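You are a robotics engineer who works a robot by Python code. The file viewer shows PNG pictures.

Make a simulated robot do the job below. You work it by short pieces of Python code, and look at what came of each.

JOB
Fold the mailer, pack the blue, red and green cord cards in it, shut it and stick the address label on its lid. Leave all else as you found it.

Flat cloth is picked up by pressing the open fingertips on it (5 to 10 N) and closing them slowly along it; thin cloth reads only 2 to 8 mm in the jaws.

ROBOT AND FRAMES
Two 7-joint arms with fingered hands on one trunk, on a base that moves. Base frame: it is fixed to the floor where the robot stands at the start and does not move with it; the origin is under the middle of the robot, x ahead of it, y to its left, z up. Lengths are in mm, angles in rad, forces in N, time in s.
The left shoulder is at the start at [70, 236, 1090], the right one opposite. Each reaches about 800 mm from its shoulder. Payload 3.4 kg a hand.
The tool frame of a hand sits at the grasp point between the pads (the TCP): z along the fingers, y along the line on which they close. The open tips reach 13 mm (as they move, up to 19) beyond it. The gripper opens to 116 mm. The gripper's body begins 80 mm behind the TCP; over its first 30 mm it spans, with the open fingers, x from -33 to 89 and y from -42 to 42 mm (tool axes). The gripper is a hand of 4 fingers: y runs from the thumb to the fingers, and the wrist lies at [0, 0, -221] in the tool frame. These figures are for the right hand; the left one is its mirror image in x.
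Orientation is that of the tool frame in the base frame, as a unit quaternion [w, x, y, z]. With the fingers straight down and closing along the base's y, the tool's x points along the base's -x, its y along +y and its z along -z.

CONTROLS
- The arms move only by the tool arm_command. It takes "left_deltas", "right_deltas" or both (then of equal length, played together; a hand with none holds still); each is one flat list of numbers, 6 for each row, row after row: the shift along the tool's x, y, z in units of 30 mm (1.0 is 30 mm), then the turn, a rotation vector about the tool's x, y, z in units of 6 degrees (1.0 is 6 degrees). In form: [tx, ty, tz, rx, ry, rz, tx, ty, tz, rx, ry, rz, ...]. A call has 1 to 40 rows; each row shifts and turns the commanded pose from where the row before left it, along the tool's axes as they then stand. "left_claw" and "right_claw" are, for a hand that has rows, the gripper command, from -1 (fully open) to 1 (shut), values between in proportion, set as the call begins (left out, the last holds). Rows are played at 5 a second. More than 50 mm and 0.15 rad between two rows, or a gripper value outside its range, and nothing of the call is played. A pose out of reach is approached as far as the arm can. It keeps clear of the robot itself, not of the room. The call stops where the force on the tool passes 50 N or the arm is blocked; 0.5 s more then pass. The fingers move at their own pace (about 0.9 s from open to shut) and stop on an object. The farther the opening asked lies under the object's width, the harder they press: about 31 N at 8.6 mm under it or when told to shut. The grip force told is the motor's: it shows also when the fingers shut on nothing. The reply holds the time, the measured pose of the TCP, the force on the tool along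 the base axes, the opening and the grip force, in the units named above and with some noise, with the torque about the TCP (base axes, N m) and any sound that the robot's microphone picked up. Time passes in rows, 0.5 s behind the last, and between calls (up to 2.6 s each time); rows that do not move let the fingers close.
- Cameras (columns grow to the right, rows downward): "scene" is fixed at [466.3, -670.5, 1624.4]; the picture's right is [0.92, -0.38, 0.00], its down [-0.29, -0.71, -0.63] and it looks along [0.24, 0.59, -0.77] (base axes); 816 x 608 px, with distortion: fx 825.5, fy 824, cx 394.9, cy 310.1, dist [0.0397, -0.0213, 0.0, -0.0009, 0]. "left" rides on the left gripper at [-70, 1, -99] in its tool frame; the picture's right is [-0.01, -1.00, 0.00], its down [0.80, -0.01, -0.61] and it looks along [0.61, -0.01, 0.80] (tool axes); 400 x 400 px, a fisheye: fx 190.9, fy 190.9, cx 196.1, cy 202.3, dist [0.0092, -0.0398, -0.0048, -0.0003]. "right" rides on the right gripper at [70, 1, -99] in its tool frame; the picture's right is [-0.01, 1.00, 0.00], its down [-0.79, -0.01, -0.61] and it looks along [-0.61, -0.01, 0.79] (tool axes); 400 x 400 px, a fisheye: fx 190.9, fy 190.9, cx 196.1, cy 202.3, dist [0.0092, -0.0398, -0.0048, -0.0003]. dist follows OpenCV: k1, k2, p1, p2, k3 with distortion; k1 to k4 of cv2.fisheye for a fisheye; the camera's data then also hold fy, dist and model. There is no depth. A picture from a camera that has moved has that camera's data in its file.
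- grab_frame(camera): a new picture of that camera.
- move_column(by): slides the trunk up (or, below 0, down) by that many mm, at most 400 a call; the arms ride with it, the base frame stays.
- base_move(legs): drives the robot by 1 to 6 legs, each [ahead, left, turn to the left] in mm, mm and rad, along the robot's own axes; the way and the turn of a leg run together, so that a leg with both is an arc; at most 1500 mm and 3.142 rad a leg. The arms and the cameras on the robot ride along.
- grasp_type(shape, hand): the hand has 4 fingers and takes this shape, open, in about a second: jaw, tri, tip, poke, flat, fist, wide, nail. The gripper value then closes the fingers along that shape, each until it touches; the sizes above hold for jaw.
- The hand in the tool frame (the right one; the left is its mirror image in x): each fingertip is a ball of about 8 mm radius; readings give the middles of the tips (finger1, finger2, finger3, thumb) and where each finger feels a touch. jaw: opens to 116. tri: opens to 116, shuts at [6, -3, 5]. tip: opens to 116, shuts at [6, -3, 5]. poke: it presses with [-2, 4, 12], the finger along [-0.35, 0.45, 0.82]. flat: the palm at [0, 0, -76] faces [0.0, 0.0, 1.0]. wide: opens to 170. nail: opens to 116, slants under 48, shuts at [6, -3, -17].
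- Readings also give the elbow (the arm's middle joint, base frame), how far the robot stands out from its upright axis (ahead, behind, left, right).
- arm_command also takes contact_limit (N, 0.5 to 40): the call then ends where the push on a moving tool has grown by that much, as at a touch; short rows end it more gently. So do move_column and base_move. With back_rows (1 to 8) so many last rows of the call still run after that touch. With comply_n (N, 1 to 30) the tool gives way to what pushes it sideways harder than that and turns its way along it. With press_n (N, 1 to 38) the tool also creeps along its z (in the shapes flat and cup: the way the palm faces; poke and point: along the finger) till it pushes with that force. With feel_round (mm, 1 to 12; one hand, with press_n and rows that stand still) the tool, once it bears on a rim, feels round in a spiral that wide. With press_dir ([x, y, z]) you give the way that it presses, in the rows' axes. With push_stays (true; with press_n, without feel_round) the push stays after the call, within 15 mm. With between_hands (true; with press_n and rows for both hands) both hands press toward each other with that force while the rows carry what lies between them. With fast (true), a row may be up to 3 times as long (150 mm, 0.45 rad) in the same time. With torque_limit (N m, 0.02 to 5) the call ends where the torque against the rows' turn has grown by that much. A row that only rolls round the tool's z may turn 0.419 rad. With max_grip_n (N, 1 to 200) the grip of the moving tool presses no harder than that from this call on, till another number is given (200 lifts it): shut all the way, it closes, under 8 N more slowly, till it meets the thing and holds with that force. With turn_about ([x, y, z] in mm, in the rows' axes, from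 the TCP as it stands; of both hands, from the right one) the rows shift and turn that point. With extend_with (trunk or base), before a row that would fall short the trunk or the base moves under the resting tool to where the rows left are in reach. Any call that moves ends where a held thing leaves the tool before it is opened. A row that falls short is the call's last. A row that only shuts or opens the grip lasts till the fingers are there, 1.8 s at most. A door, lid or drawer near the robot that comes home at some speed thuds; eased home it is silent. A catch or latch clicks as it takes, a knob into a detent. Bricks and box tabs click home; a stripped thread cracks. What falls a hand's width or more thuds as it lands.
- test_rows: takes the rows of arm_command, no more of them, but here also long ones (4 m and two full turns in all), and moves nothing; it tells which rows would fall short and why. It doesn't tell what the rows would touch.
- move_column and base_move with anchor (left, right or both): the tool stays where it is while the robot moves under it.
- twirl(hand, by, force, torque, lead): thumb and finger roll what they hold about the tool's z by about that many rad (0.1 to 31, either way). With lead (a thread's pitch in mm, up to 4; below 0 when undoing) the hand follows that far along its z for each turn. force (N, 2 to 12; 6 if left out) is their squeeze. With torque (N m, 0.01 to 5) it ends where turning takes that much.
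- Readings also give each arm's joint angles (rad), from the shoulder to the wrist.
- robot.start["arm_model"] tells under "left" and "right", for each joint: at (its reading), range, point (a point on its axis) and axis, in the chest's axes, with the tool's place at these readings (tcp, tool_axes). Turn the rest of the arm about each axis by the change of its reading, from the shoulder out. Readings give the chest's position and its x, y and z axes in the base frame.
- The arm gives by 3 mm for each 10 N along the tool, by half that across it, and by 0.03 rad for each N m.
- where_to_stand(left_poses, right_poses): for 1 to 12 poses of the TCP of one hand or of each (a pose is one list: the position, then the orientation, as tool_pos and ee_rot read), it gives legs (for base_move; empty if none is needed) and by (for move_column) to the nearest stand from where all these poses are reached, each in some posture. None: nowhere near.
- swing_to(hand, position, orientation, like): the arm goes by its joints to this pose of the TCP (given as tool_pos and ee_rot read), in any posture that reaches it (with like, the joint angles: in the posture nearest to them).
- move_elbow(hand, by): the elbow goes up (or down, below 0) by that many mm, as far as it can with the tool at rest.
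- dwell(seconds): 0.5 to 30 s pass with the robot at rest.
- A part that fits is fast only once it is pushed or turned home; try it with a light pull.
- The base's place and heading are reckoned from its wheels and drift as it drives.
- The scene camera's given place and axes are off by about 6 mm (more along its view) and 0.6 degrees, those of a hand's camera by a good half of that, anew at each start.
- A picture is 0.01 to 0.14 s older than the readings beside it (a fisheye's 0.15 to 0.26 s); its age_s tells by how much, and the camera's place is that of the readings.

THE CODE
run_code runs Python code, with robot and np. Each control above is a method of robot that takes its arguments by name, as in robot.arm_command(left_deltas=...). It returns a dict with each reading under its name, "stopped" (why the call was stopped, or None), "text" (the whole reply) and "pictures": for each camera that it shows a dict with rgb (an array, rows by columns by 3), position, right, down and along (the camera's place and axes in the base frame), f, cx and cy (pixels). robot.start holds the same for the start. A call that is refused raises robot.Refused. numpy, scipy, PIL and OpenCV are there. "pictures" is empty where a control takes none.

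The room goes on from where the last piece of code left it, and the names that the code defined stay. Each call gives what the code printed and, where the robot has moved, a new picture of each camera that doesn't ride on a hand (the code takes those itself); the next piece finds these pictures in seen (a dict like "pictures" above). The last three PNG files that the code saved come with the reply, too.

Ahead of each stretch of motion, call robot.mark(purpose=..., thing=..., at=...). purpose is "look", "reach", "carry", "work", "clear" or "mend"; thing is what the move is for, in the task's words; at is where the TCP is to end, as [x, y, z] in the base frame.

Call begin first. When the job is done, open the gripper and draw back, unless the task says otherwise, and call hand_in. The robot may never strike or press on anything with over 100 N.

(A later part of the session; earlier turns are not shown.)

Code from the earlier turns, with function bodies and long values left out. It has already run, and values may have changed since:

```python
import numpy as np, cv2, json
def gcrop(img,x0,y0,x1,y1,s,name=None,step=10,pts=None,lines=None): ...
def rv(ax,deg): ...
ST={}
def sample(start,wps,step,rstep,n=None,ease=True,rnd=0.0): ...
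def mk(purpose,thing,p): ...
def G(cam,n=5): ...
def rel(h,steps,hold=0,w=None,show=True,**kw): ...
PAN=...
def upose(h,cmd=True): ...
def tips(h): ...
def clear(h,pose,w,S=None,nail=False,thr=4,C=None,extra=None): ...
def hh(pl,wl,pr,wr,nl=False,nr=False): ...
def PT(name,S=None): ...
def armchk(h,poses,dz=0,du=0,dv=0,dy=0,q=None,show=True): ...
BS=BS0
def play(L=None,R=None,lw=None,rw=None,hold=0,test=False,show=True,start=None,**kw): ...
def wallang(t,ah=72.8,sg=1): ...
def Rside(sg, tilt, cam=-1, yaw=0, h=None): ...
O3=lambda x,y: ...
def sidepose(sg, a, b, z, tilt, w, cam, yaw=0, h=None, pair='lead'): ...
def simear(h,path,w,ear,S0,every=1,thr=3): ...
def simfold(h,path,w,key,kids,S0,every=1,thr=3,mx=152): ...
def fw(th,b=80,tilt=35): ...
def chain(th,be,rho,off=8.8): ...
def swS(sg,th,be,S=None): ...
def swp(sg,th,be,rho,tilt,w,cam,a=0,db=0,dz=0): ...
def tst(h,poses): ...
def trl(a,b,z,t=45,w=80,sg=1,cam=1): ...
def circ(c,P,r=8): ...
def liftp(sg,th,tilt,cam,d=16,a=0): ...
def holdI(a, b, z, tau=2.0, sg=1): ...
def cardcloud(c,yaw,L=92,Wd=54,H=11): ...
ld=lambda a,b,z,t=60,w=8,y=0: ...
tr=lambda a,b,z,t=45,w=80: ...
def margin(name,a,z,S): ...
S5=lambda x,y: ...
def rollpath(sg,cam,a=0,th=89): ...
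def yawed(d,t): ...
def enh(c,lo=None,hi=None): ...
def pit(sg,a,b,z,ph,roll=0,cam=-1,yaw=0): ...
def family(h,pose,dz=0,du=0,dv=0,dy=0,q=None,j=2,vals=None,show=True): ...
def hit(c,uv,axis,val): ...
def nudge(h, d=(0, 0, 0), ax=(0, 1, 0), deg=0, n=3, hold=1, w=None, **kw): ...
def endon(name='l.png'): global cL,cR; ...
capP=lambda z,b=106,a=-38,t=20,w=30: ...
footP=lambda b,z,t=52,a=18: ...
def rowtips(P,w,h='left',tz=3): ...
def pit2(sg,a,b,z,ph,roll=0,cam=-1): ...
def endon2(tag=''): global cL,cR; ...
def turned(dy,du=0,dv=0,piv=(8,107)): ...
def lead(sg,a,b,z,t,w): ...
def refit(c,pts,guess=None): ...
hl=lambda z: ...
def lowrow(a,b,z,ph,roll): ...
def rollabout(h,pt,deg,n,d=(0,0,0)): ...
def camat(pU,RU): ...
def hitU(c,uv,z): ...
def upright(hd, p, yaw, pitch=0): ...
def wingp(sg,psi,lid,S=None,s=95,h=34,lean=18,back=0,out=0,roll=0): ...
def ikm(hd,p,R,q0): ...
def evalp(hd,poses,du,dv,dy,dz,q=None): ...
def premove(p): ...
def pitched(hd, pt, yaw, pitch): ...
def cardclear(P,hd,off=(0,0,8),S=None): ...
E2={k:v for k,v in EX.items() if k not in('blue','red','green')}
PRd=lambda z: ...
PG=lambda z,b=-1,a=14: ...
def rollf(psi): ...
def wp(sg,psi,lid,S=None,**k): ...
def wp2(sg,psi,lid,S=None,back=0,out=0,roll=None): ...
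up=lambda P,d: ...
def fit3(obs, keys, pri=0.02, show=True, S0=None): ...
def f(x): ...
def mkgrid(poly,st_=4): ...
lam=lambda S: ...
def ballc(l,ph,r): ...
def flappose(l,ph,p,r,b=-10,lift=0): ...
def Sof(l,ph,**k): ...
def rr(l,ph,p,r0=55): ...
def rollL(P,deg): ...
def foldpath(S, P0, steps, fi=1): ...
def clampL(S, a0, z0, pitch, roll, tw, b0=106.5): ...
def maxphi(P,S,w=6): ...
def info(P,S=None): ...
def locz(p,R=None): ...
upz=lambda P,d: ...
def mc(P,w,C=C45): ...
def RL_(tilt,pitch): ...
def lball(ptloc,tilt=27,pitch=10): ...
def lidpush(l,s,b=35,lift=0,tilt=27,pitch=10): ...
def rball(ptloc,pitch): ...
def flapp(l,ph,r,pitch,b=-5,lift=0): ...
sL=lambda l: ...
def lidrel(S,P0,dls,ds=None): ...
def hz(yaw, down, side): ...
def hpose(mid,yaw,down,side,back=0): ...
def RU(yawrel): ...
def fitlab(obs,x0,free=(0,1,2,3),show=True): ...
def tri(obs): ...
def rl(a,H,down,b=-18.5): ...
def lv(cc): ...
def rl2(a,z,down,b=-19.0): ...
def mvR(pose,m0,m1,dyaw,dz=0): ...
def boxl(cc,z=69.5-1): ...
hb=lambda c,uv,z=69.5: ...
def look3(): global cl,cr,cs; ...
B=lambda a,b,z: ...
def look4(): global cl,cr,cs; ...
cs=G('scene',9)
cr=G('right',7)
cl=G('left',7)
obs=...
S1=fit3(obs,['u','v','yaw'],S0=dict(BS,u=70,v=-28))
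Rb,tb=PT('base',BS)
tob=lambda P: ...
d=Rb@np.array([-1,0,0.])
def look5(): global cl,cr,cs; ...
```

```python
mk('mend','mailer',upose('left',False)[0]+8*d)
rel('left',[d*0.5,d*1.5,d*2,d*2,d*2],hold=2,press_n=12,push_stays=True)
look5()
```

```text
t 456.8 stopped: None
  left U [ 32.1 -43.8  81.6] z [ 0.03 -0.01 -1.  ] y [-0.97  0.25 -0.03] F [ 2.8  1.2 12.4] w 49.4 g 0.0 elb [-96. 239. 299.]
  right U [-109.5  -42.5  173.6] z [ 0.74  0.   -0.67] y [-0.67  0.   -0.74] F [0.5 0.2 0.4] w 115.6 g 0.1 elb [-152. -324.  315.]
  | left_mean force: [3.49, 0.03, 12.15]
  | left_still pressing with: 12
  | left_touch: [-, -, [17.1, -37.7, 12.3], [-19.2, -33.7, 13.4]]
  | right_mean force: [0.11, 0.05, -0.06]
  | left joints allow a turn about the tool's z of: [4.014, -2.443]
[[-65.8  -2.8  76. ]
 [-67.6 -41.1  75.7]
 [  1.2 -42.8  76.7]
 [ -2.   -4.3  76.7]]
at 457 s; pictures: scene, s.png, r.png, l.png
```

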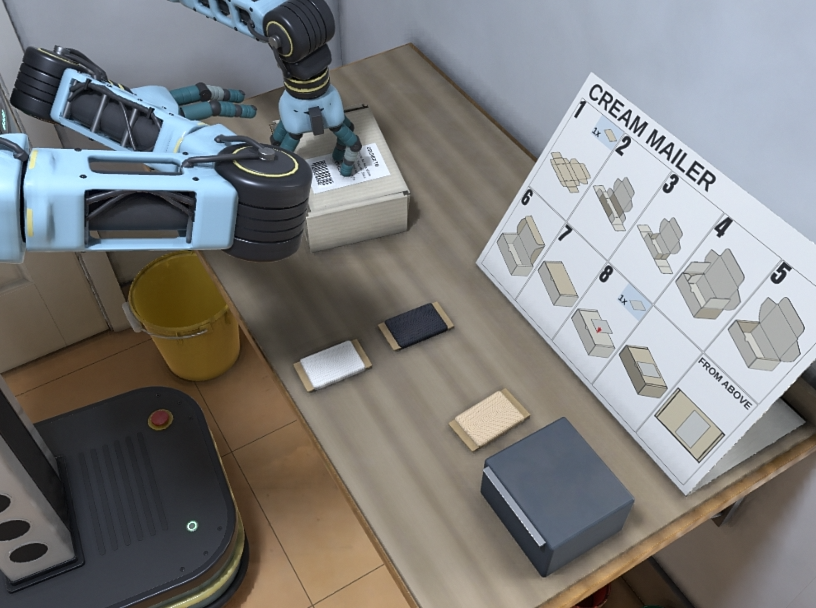

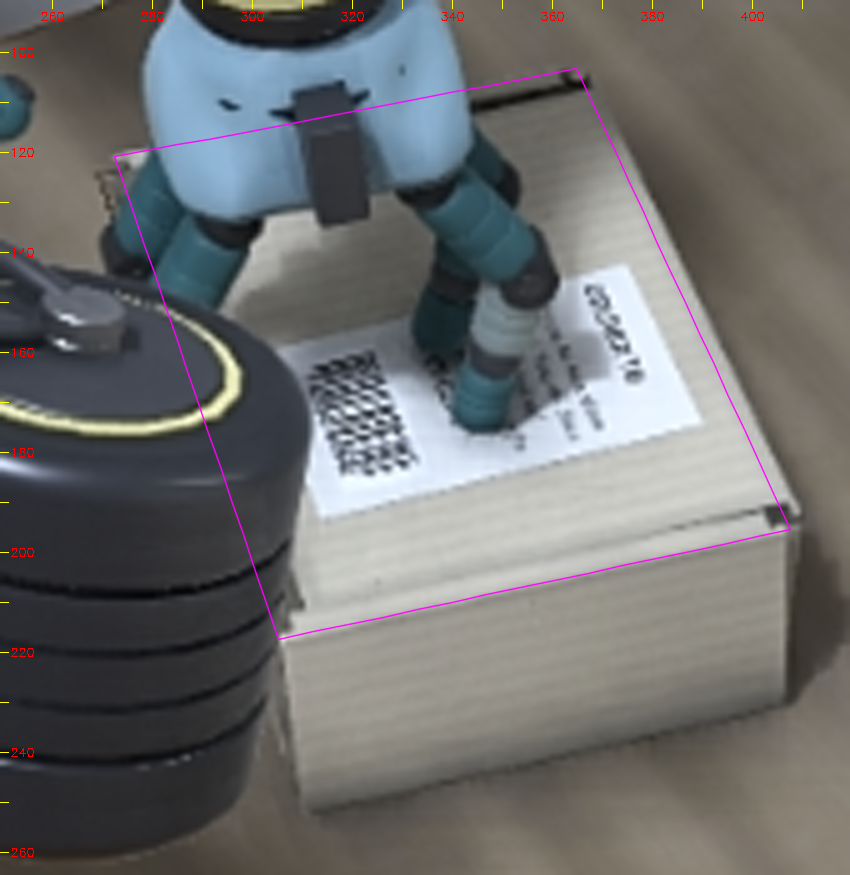

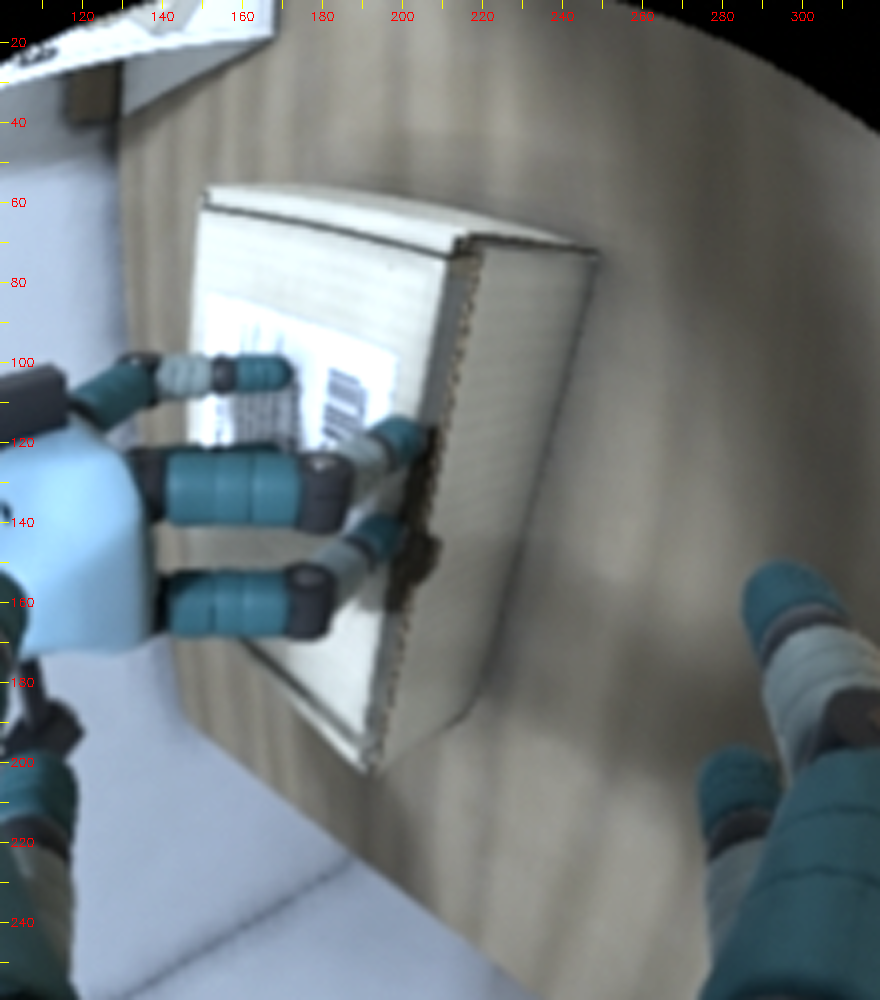

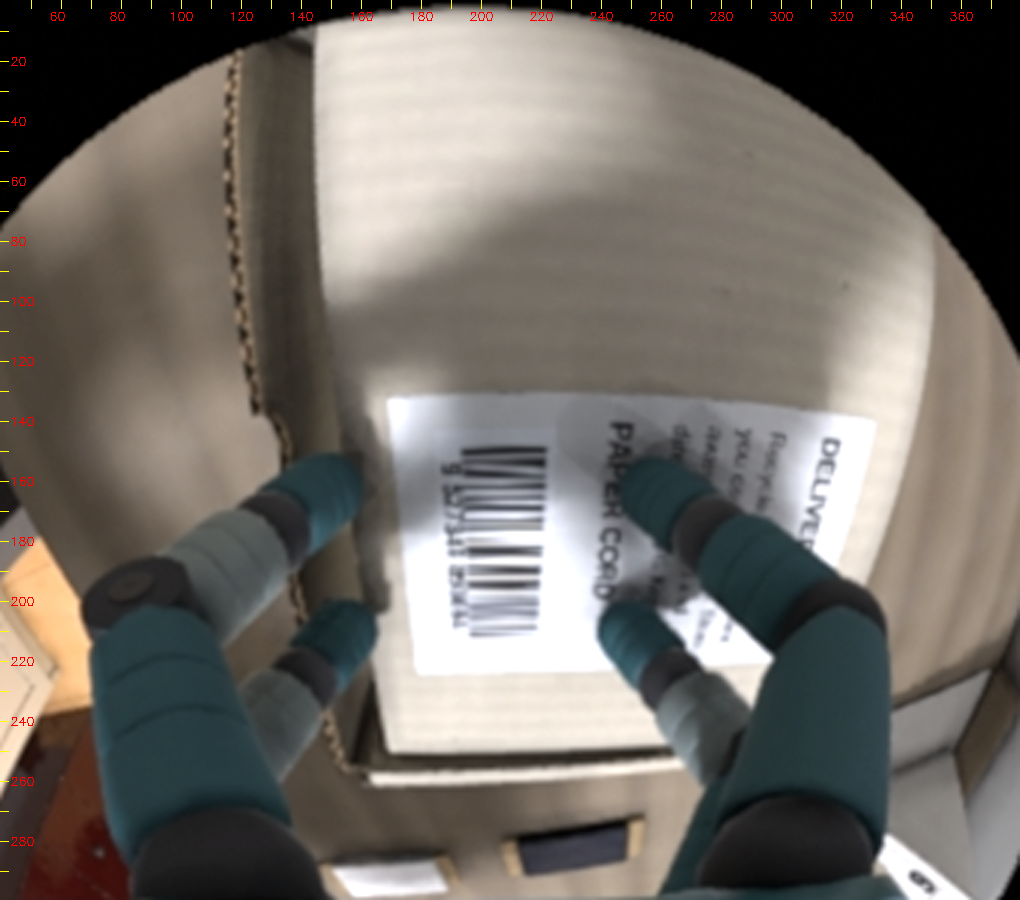

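```python
BS.update(F=84.5,B=86,lid=95.5,T=86)
Q=rv((0,0,1),BS['yaw']); RL0=Q@rv((0,0,1),-90)@Rside(1,0,-1)
pl,Rl=upose('left'); pr,Rr=upose('right',False)
def hookpose(a,z,b=-5,tilt=11,w=96):
    R=Q@rv((0,1,0),tilt)@Q.T@RL0
    return B(a,b,z)-R@np.array([0,-(w/2+8),5.]),R
HK=hookpose(92,59)
def tipsof(P,w): return tob(P[0]+np.array([[x,s*(w/2+8),5] for s in(1,-1) for x in(-19,19)])@P[1].T).round(1)
print(tipsof(HK,96)); print(clear('left',HK,96,thr=8,extra=E2)); armchk('left',[HK])
for yaw,dn in((-13.5,20),(-13.5,25),(-8,22),(-4,22)):
    R=hz(yaw,dn,-1); P=(B(-92,-10,51)-R@np.array([0,-9,5.]),R)
    print(yaw,dn,tipsof(P,2).tolist(),clear('right',P,2,thr=8,extra=E2),hh((B(-43,-12,79),RL0),2,(P[0]+Rb@[10,0,0],R),2))
    armchk('right',[((pr+P[0])/2,R),P,(P[0]+Rb@[12,0,0],R)])
    print(tst('right',sample((pr,Rr),[P],25,0.1)[0]))
```

```text
[[-17.9  14.   80.4]
 [-17.9 -24.   80.4]
 [ 92.   14.   59. ]
 [ 92.  -24.   59. ]]
[(6.0, 'lid', 'f2d'), (6.1, 'B', 'f3d'), (6.1, 'lid', 'f1d'), (6.2, 'B', 'thd'), (7.2, 'lid', 'f3d'), (7.2, 'lid', 'thd')]
  e 0.0 [ 1.31 -0.17 -1.29  0.39 -1.88  1.63  0.43] elb [-106.  111.  338.] wr [146. -53. 293.]
-13.5 20 [[-98.2, 9.0, 34.1], [-98.2, -29.0, 34.1], [-92.0, 9.0, 51.0], [-92.0, -29.0, 51.0]] [(5.4, 'F', 'thd'), (5.5, 'F', 'f3d')] (14.5, 'f3p')
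  e 0.0 [ 1.49 -0.25 -2.25  1.94  0.48 -2.01 -0.63] elb [-144. -197.  358.] wr [-272.   19.  185.]
  e 0.0 [ 1.36 -0.31 -2.37  1.63  0.41 -1.82 -0.65] elb [-155. -182.  324.] wr [-232.   33.  121.]
  e 0.0 [ 1.37 -0.3  -2.37  1.62  0.41 -1.78 -0.66] elb [-153. -185.  326.] wr [-220.   30.  121.]
every row is in reach
-13.5 25 [[-99.6, 9.0, 34.7], [-99.6, -29.0, 34.7], [-92.0, 9.0, 51.0], [-92.0, -29.0, 51.0]] [(5.4, 'F', 'thd'), (5.5, 'F', 'f3d')] (10.4, 'f3p')
  e 0.0 [ 1.39 -0.12 -2.14  1.98  0.38 -2.01 -0.79] elb [-143. -229.  335.] wr [-265.   18.  203.]
  e 0.0 [ 1.29 -0.18 -2.24  1.69  0.31 -1.81 -0.79] elb [-153. -213.  307.] wr [-225.   31.  139.]
  e 0.0 [ 1.3  -0.17 -2.23  1.67  0.31 -1.77 -0.8 ] elb [-152. -217.  310.] wr [-214.   28.  139.]
every row is in reach
-8 22 [[-100.5, 8.3, 34.3], [-96.9, -29.6, 34.3], [-93.8, 8.9, 51.0], [-90.2, -28.9, 51.0]] [(3.6, 'F', 'thd'), (7.3, 'F', 'f3d')] (11.3, 'thp')
  e 0.0 [ 1.08  0.09 -2.    2.03 -0.14 -2.01 -1.19] elb [-175. -282.  257.] wr [-273.   -1.  192.]
  e 0.0 [ 1.01  0.04 -2.04  1.73 -0.17 -1.79 -1.12] elb [-184. -267.  241.] wr [-233.   12.  128.]
  e 0.0 [ 1.02  0.05 -2.03  1.71 -0.16 -1.76 -1.12] elb [-182. -270.  244.] wr [-222.    9.  128.]
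every row is in reach
-4 22 [[-101.8, 7.6, 34.3], [-95.5, -29.9, 34.3], [-95.1, 8.7, 51.0], [-88.9, -28.7, 51.0]] [(2.3, 'F', 'thd')] (10.2, 'thp')
  e 0.0 [ 1.24  0.06 -2.11  2.08 -0.01 -1.96 -1.05] elb [-156. -277.  294.] wr [-275.  -15.  192.]
  e 0.0 [ 1.15  0.01 -2.17  1.78 -0.06 -1.76 -1.  ] elb [-165. -262.  272.] wr [-235.   -3.  128.]
  e 0.0 [ 1.17  0.02 -2.17  1.76 -0.05 -1.72 -1.  ] elb [-163. -266.  275.] wr [-223.   -6.  128.]
every row is in reach
at 457 s; pictures: scene
```

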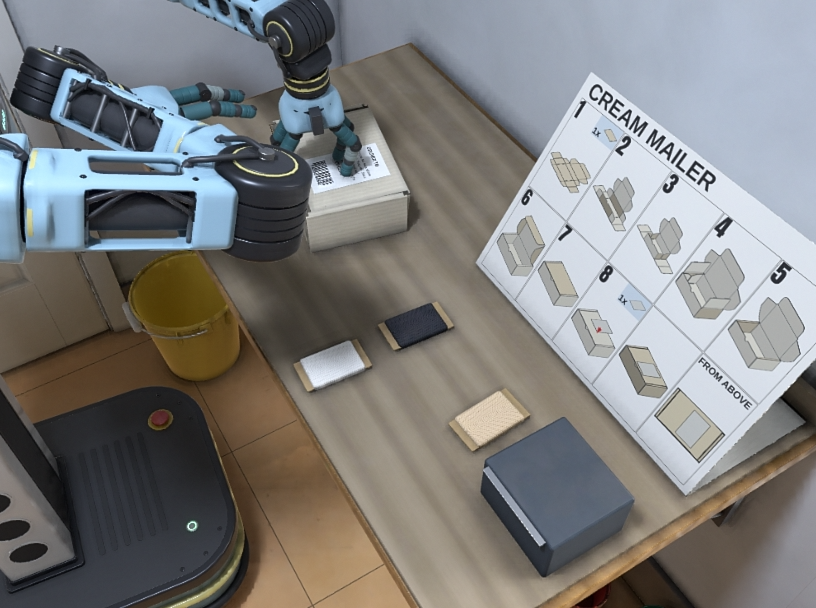

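```python
RR=hz(BS['yaw'],22,-1); PR=(B(-93,-8,52)-RR@np.array([0,-9,5.]),RR)
pl,Rl=upose('left'); print(pl,Rl.round(2))
mk('mend','mailer',HK[0])
play(L=[(np.array([pl[0],pl[1],85.]),Rl),(np.array([pl[0]+1,pl[1],93.]),RL0)])
look5()
```

```text
[ 31.74342919 -43.99863083  77.89105901] [[-0.25 -0.97  0.03]
 [-0.97  0.25 -0.01]
 [-0.   -0.03 -1.  ]]
t 457.9 stopped: None
  left U [ 31.5 -44.4  90.7] z [-0.02  0.01 -1.  ] y [-0.97  0.23  0.02] F [-0.2 -0.4  0.4] w 51.3 g 0.1 elb [-96. 228. 308.]
  right U [-108.3  -42.3  175.1] z [ 0.74  0.   -0.67] y [-0.67  0.   -0.74] F [ 0.5 -0.3  0.2] w 115.6 g 0.1 elb [-153. -319.  318.]
  | left joints allow a turn about the tool's z of: [4.014, -2.094]
[[-66.7  -4.   86.7]
 [-67.9 -42.4  86.2]
 [ -0.4 -42.8  83.9]
 [ -0.6  -4.6  84.2]]
at 458 s; pictures: scene, s.png, r.png, l.png
```

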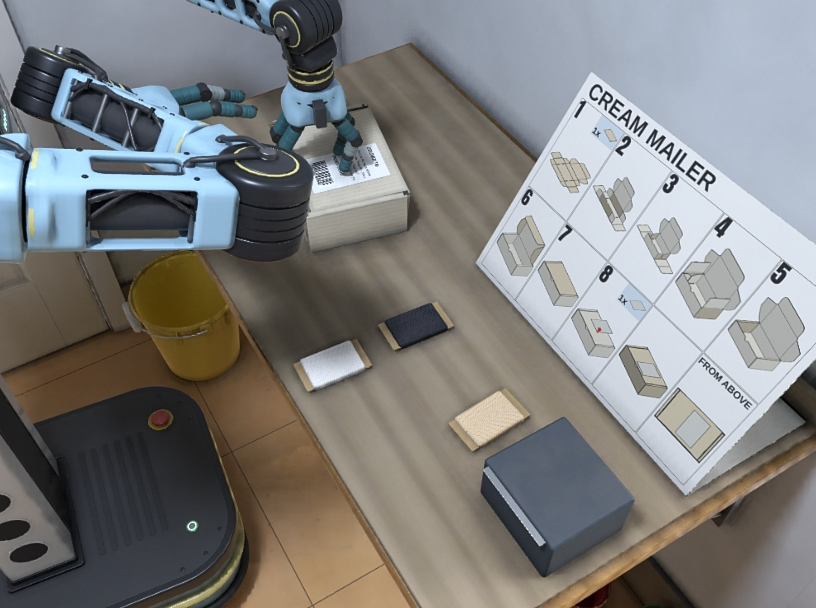

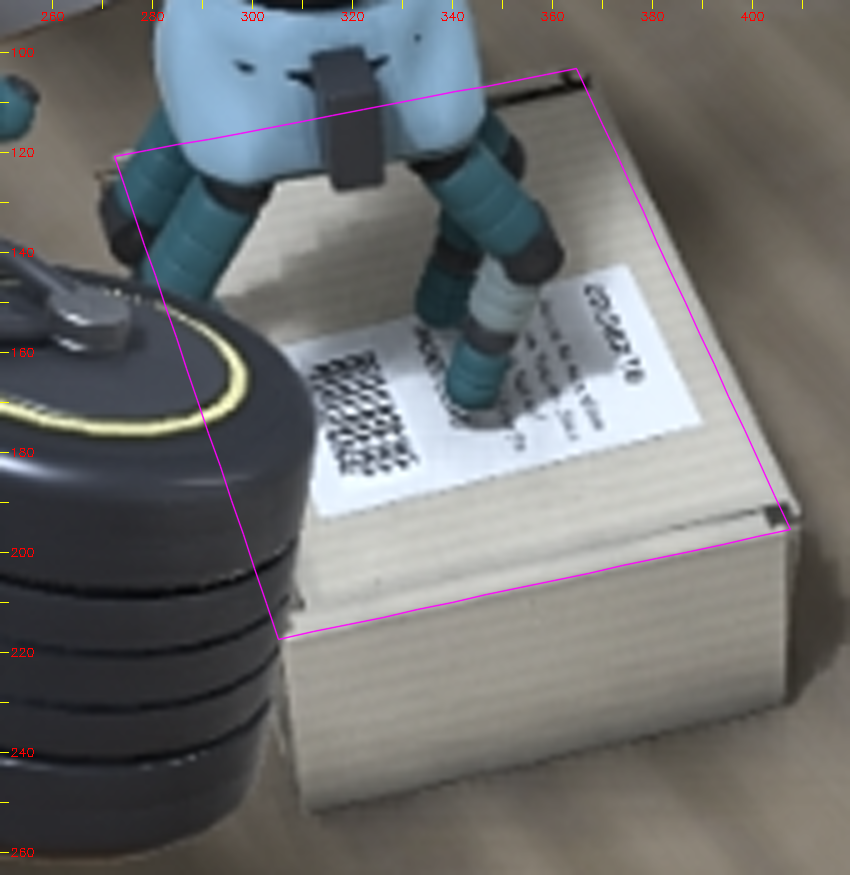

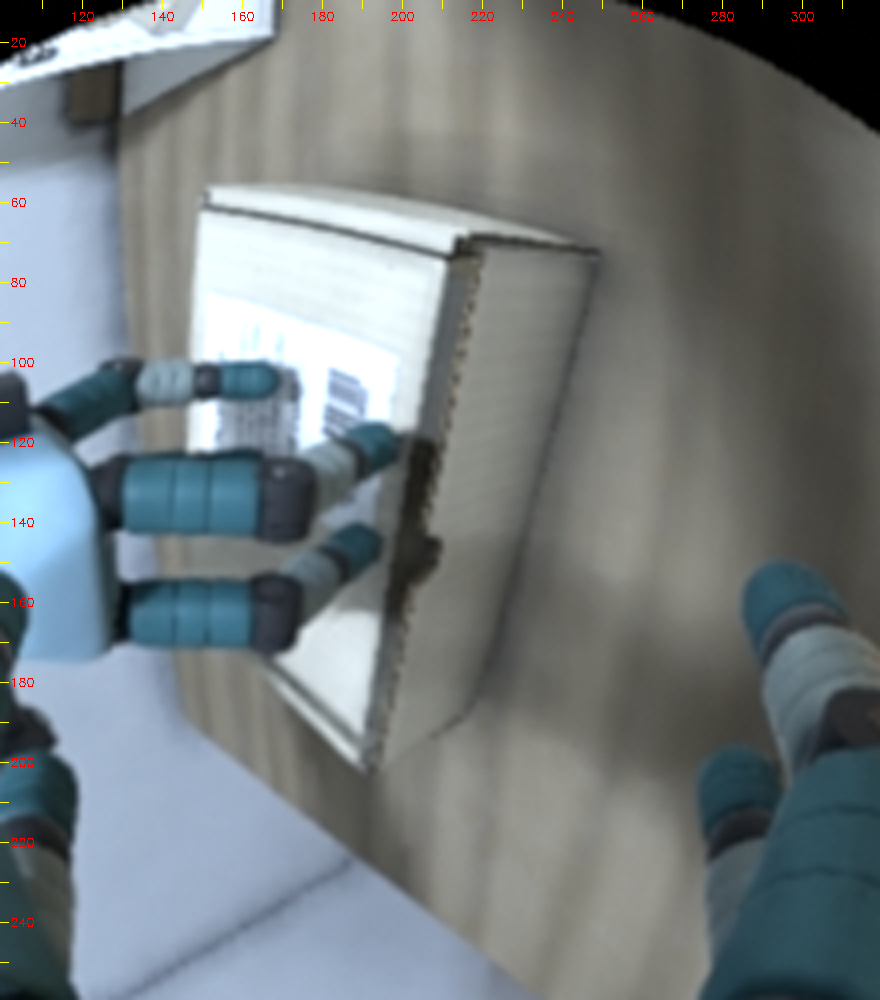

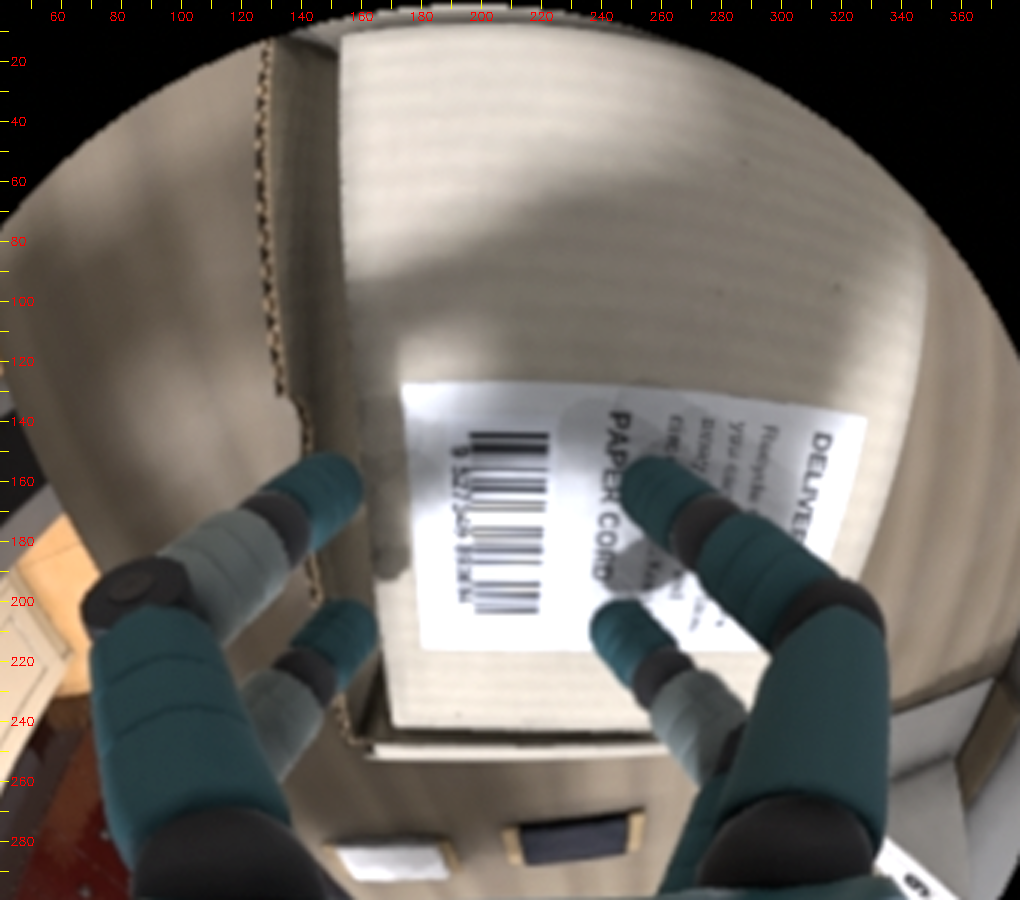

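```python
pl,Rl=upose('left',False); pr,Rr=upose('right',False)
HK=hookpose(93,59,b=-5)
Lw=sample((pl,Rl),[hookpose(35,92,-21,1),hookpose(88,86,-7,8),hookpose(94,73,-5,10.5),HK],22,0.08,n=10,rnd=0.4)[0]
Rw=sample((pr,Rr),[(np.array([-68,-31,100.]),hz(-4,30,-1)),(PR[0]+Rb@[-14,0,6],hz(-11.5,23,-1)),PR],25,0.1,n=10,rnd=0.5)[0]
wr=[116,100,75,50,25,5,2,2,2,2]
for l,r_,w_ in zip(Lw,Rw,wr): print(clear('left',l,96,thr=5,extra=E2)[:2],clear('right',r_,w_,thr=5,extra=E2)[:2],hh(l,96,r_,w_))
play(L=Lw,R=Rw,test=True)
```

```text
[] [] (41.7, 'thd')
[] [] (49.7, 'thd')
[] [] (44.9, 'thd')
[] [] (50.9, 'thd')
[] [] (59.9, 'thd')
[] [] (69.5, 'thd')
[] [] (76.0, 'thd')
[] [] (79.2, 'thd')
[] [] (73.1, 'thd')
[] [] (65.2, 'f3d')
10 rows: ['every row is in reach', 'left fingertips at the last pose, as now bent (base frame): [[757.0, 263.0, 841.0], [752.0, 225.0, 841.0], [818.0, 219.0, 827.0], [822.0, 256.0, 827.0]]', 'right fingertips at the last pose, as now bent (base frame): [[627.0, 235.0, 747.0], [630.0, 273.0, 746.0], [680.0, 267.0, 868.0], [676.0, 230.0, 868.0]]']
at 458 s; pictures: scene
```

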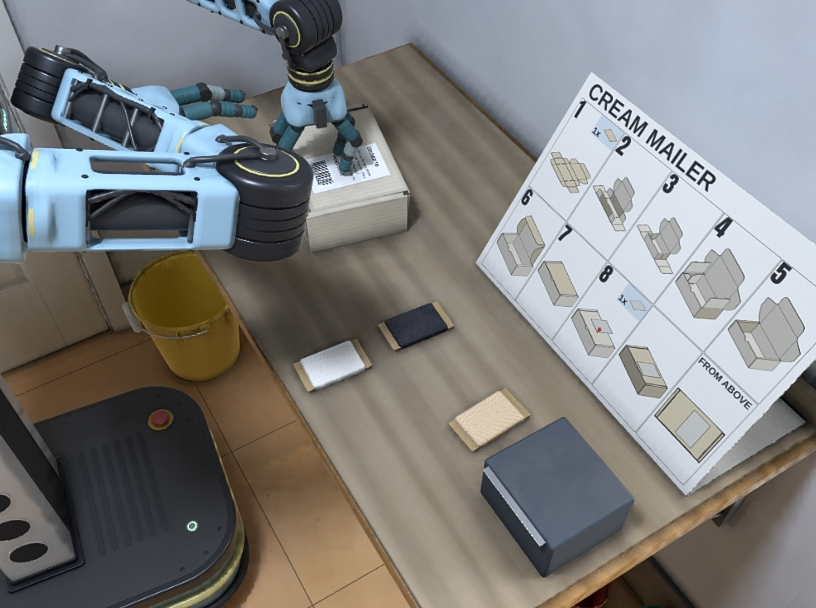

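```python
mk('mend','mailer',HK[0])
play(L=Lw,R=Rw,lw=96,rw=2,max_grip_n=25)
def look6():
    global cs,cr,cl
    cs=G('scene',7); cr=G('right',5); cl=G('left',5)
    gcrop(cs['rgb'],250,90,420,265,5,'s.png',lines=boxl(cs))
    gcrop(enh(cr)['rgb'],0,0,400,400,2,'r.png',step=20,lines=boxl(cr))
    gcrop(enh(cl)['rgb'],0,0,400,300,3,'l.png',step=10)
    print(tob(tips('left')).round(1)); print(tob(tips('right')).round(1))
look6()
```

```text
t 461.3 stopped: None
  left U [107.6 -43.5  74.9] z [-0.19  0.04 -0.98] y [-0.95  0.23  0.19] F [ 0.7 -0.9  1. ] w 96.1 g 0.0 elb [-101.  124.  334.]
  right U [-28.7 -12.9  45.4] z [ 0.9  -0.22 -0.38] y [-0.37  0.09 -0.93] F [0.3 0.5 0.8] w 43.9 g 0.0 elb [-176. -242.  255.]
  | right_touch: [-, -, -, [19.2, -28.6, 8.1]]
  | left joints allow a turn about the tool's z of: [3.491, -2.443]
  | right joints allow a turn about the tool's z of: [4.712, -2.443]
[[-16.1  14.6  79.7]
 [-15.  -23.6  79.4]
 [ 93.6 -23.7  58.5]
 [ 93.5  14.1  59. ]]
[[-102.8  -26.    21.8]
 [-102.5   12.    26. ]
 [ -82.4   12.1   75. ]
 [ -81.1  -25.6   74.8]]
at 461 s; pictures: scene, s.png, r.png, l.png
```

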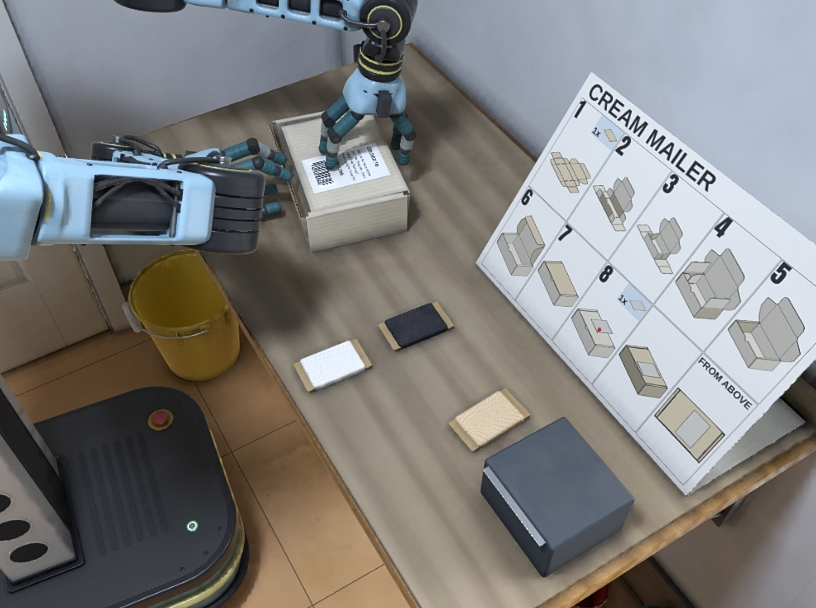

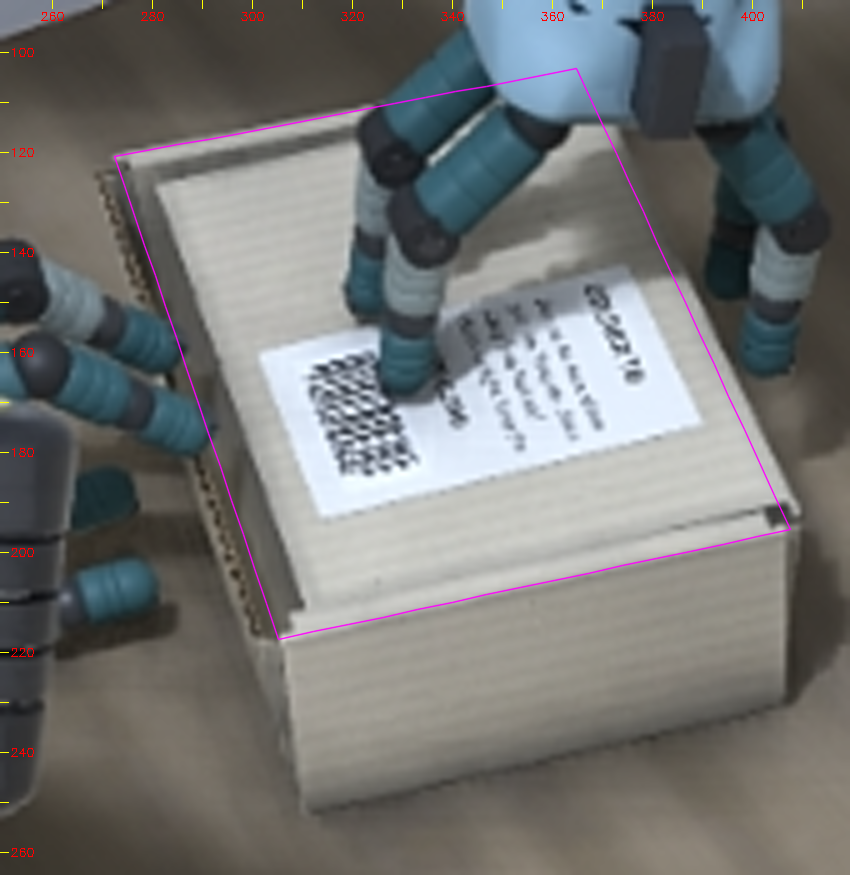

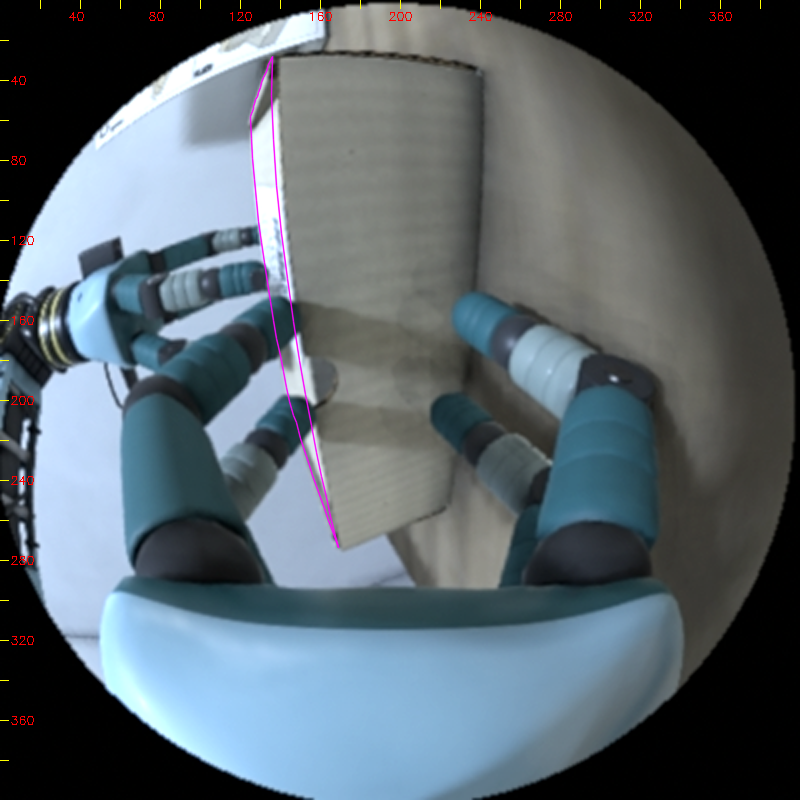

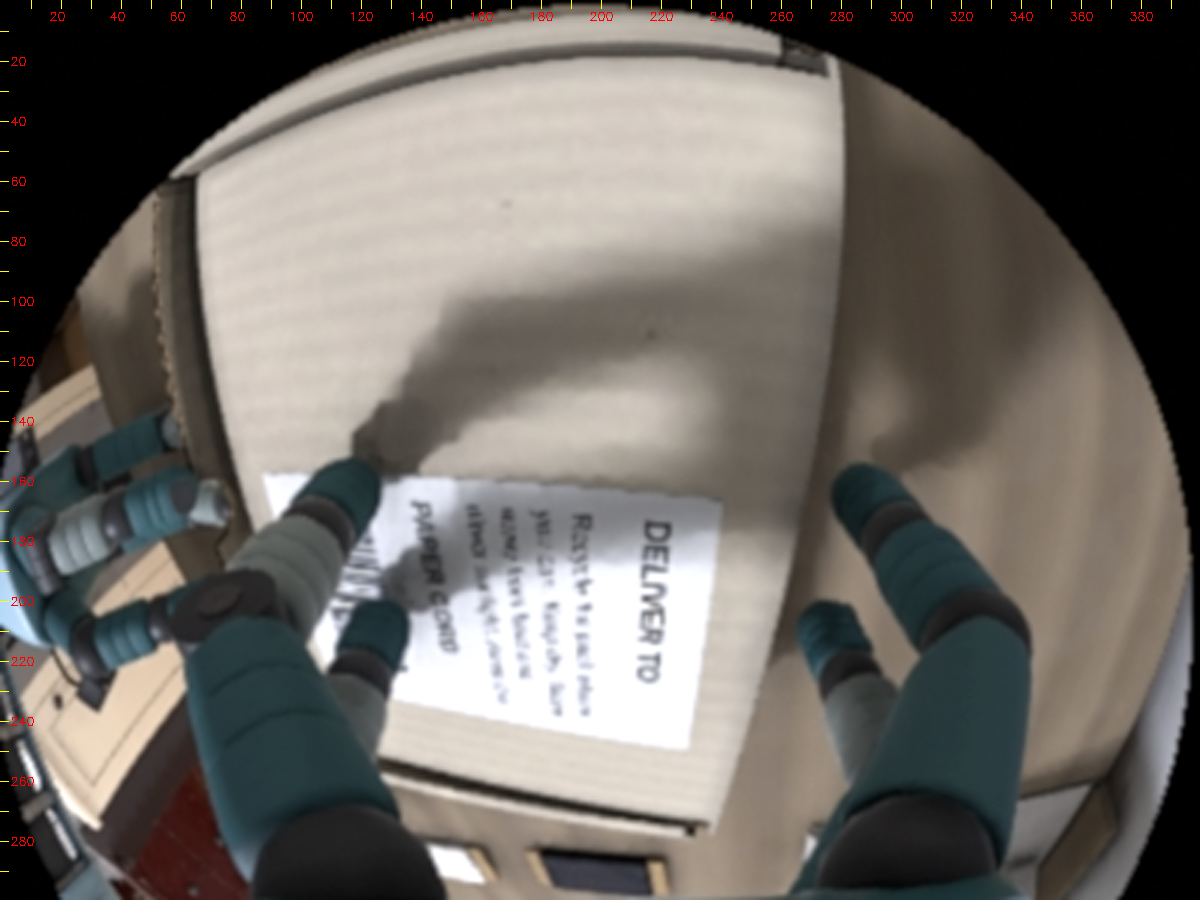

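```python
r=robot.grab_frame(camera='right'); print(r['text'][:1500])
cr=G('right',3); gcrop(enh(cr)['rgb'],60,100,340,300,4,'r.png',step=10)
```

```text
taken
at 461 s; pictures: r.png
```

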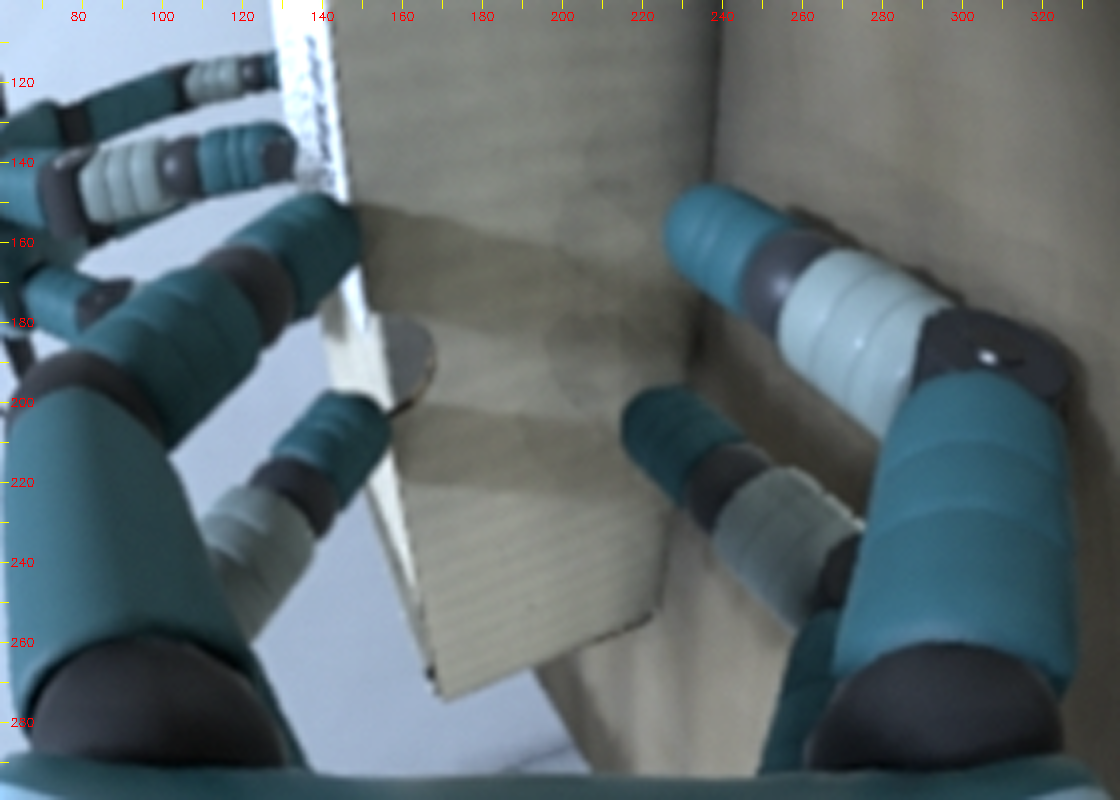

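```python
pl,Rl=upose('left',False); pr,Rr=upose('right',False)
Rw=[(pr+Rb@np.array(x,float),Rr) for x in([-5,0,2],[-9,0,3],[-9,0,3],[-9,0,3],[-9,0,3])]
Lw=[(pl+Rb@np.array([-x,0,0.]),Rl) for x in(1,2,3,4,5)]
mk('mend','mailer',Rw[-1][0])
play(L=Lw,R=Rw,rw=2,max_grip_n=25)
print(tob(tips('left')).round(1)); print(tob(tips('right')).round(1))
```

```text
t 463.0 stopped: None
  left U [101.6 -42.   74.7] z [-0.19  0.04 -0.98] y [-0.95  0.23  0.19] F [-1.2  0.1  0.8] w 96.1 g 0.1 elb [-98. 134. 328.]
  right U [-38.4 -11.9  47.3] z [ 0.9  -0.22 -0.37] y [-0.36  0.09 -0.93] F [ 1.1 -0.7  0.3] w 15.0 g 0.1 elb [-176. -237.  251.]
  | left joints allow a turn about the tool's z of: [3.491, -2.443]
  | right joints allow a turn about the tool's z of: [4.712, -2.443]
[[-22.4  14.6  79.5]
 [-21.3 -23.6  79.2]
 [ 87.3 -23.6  58.3]
 [ 87.3  14.2  58.8]]
[[-106.1  -27.7   40.3]
 [-106.3   11.1   41.3]
 [ -97.1   10.9   64.9]
 [ -96.7  -27.2   64.8]]
at 463 s; pictures: scene
```

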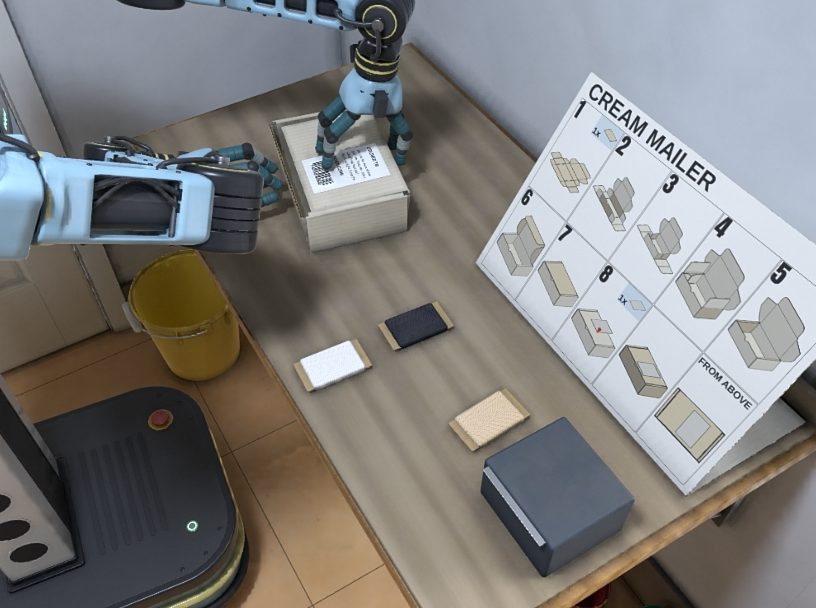

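```python
pl,Rl=upose('left',False); pr,Rr=upose('right',False)
Rw=[(pr+Rb@np.array(x,float),Rr) for x in([3,0,-3],[7,0,-5],[11,0,-5],[14,0,-5],[17,0,-5],[19,0,-5],[21,0,-5])]
Lw=[(pl+Rb@np.array([-x,0,0.]),Rl) for x in(0.2,1,2,4,6.5,9,11)]
mk('mend','mailer',Rw[-1][0])
play(L=Lw,R=Rw,hold=2,contact_limit=11)
look6()
```

```text
t 465.9 stopped: None
  left U [ 91.8 -39.1  75.1] z [-0.18  0.04 -0.98] y [-0.95  0.23  0.19] F [ 5.2 -1.8  1.4] w 94.8 g 0.1 elb [-91. 158. 325.]
  right U [-19.8 -15.1  43.1] z [ 0.9  -0.21 -0.37] y [-0.36  0.09 -0.93] F [-4.7  0.1  0.8] w 0.1 g 25.1 elb [-175. -242.  255.]
  | left_mean force: [5.8, -0.96, 0.03]
  | left_touch: [-, -, [18.7, -50.6, 5.2], [-18.9, -50.9, 5.0]]
  | right_mean force: [-5.24, 0.23, 0.64]
  | left joints allow a turn about the tool's z of: [3.491, -2.443]
  | right joints allow a turn about the tool's z of: [4.712, -2.443]
[[-32.5  15.3  79.7]
 [-31.6 -22.9  79.3]
 [ 78.4 -23.1  59.8]
 [ 79.4  14.8  59.9]]
[[-87.8 -25.4  35.6]
 [-87.5  12.4  37.1]
 [-85.   11.9  46.4]
 [-85.2 -25.5  45.4]]
at 466 s; pictures: scene, s.png, r.png, l.png
```

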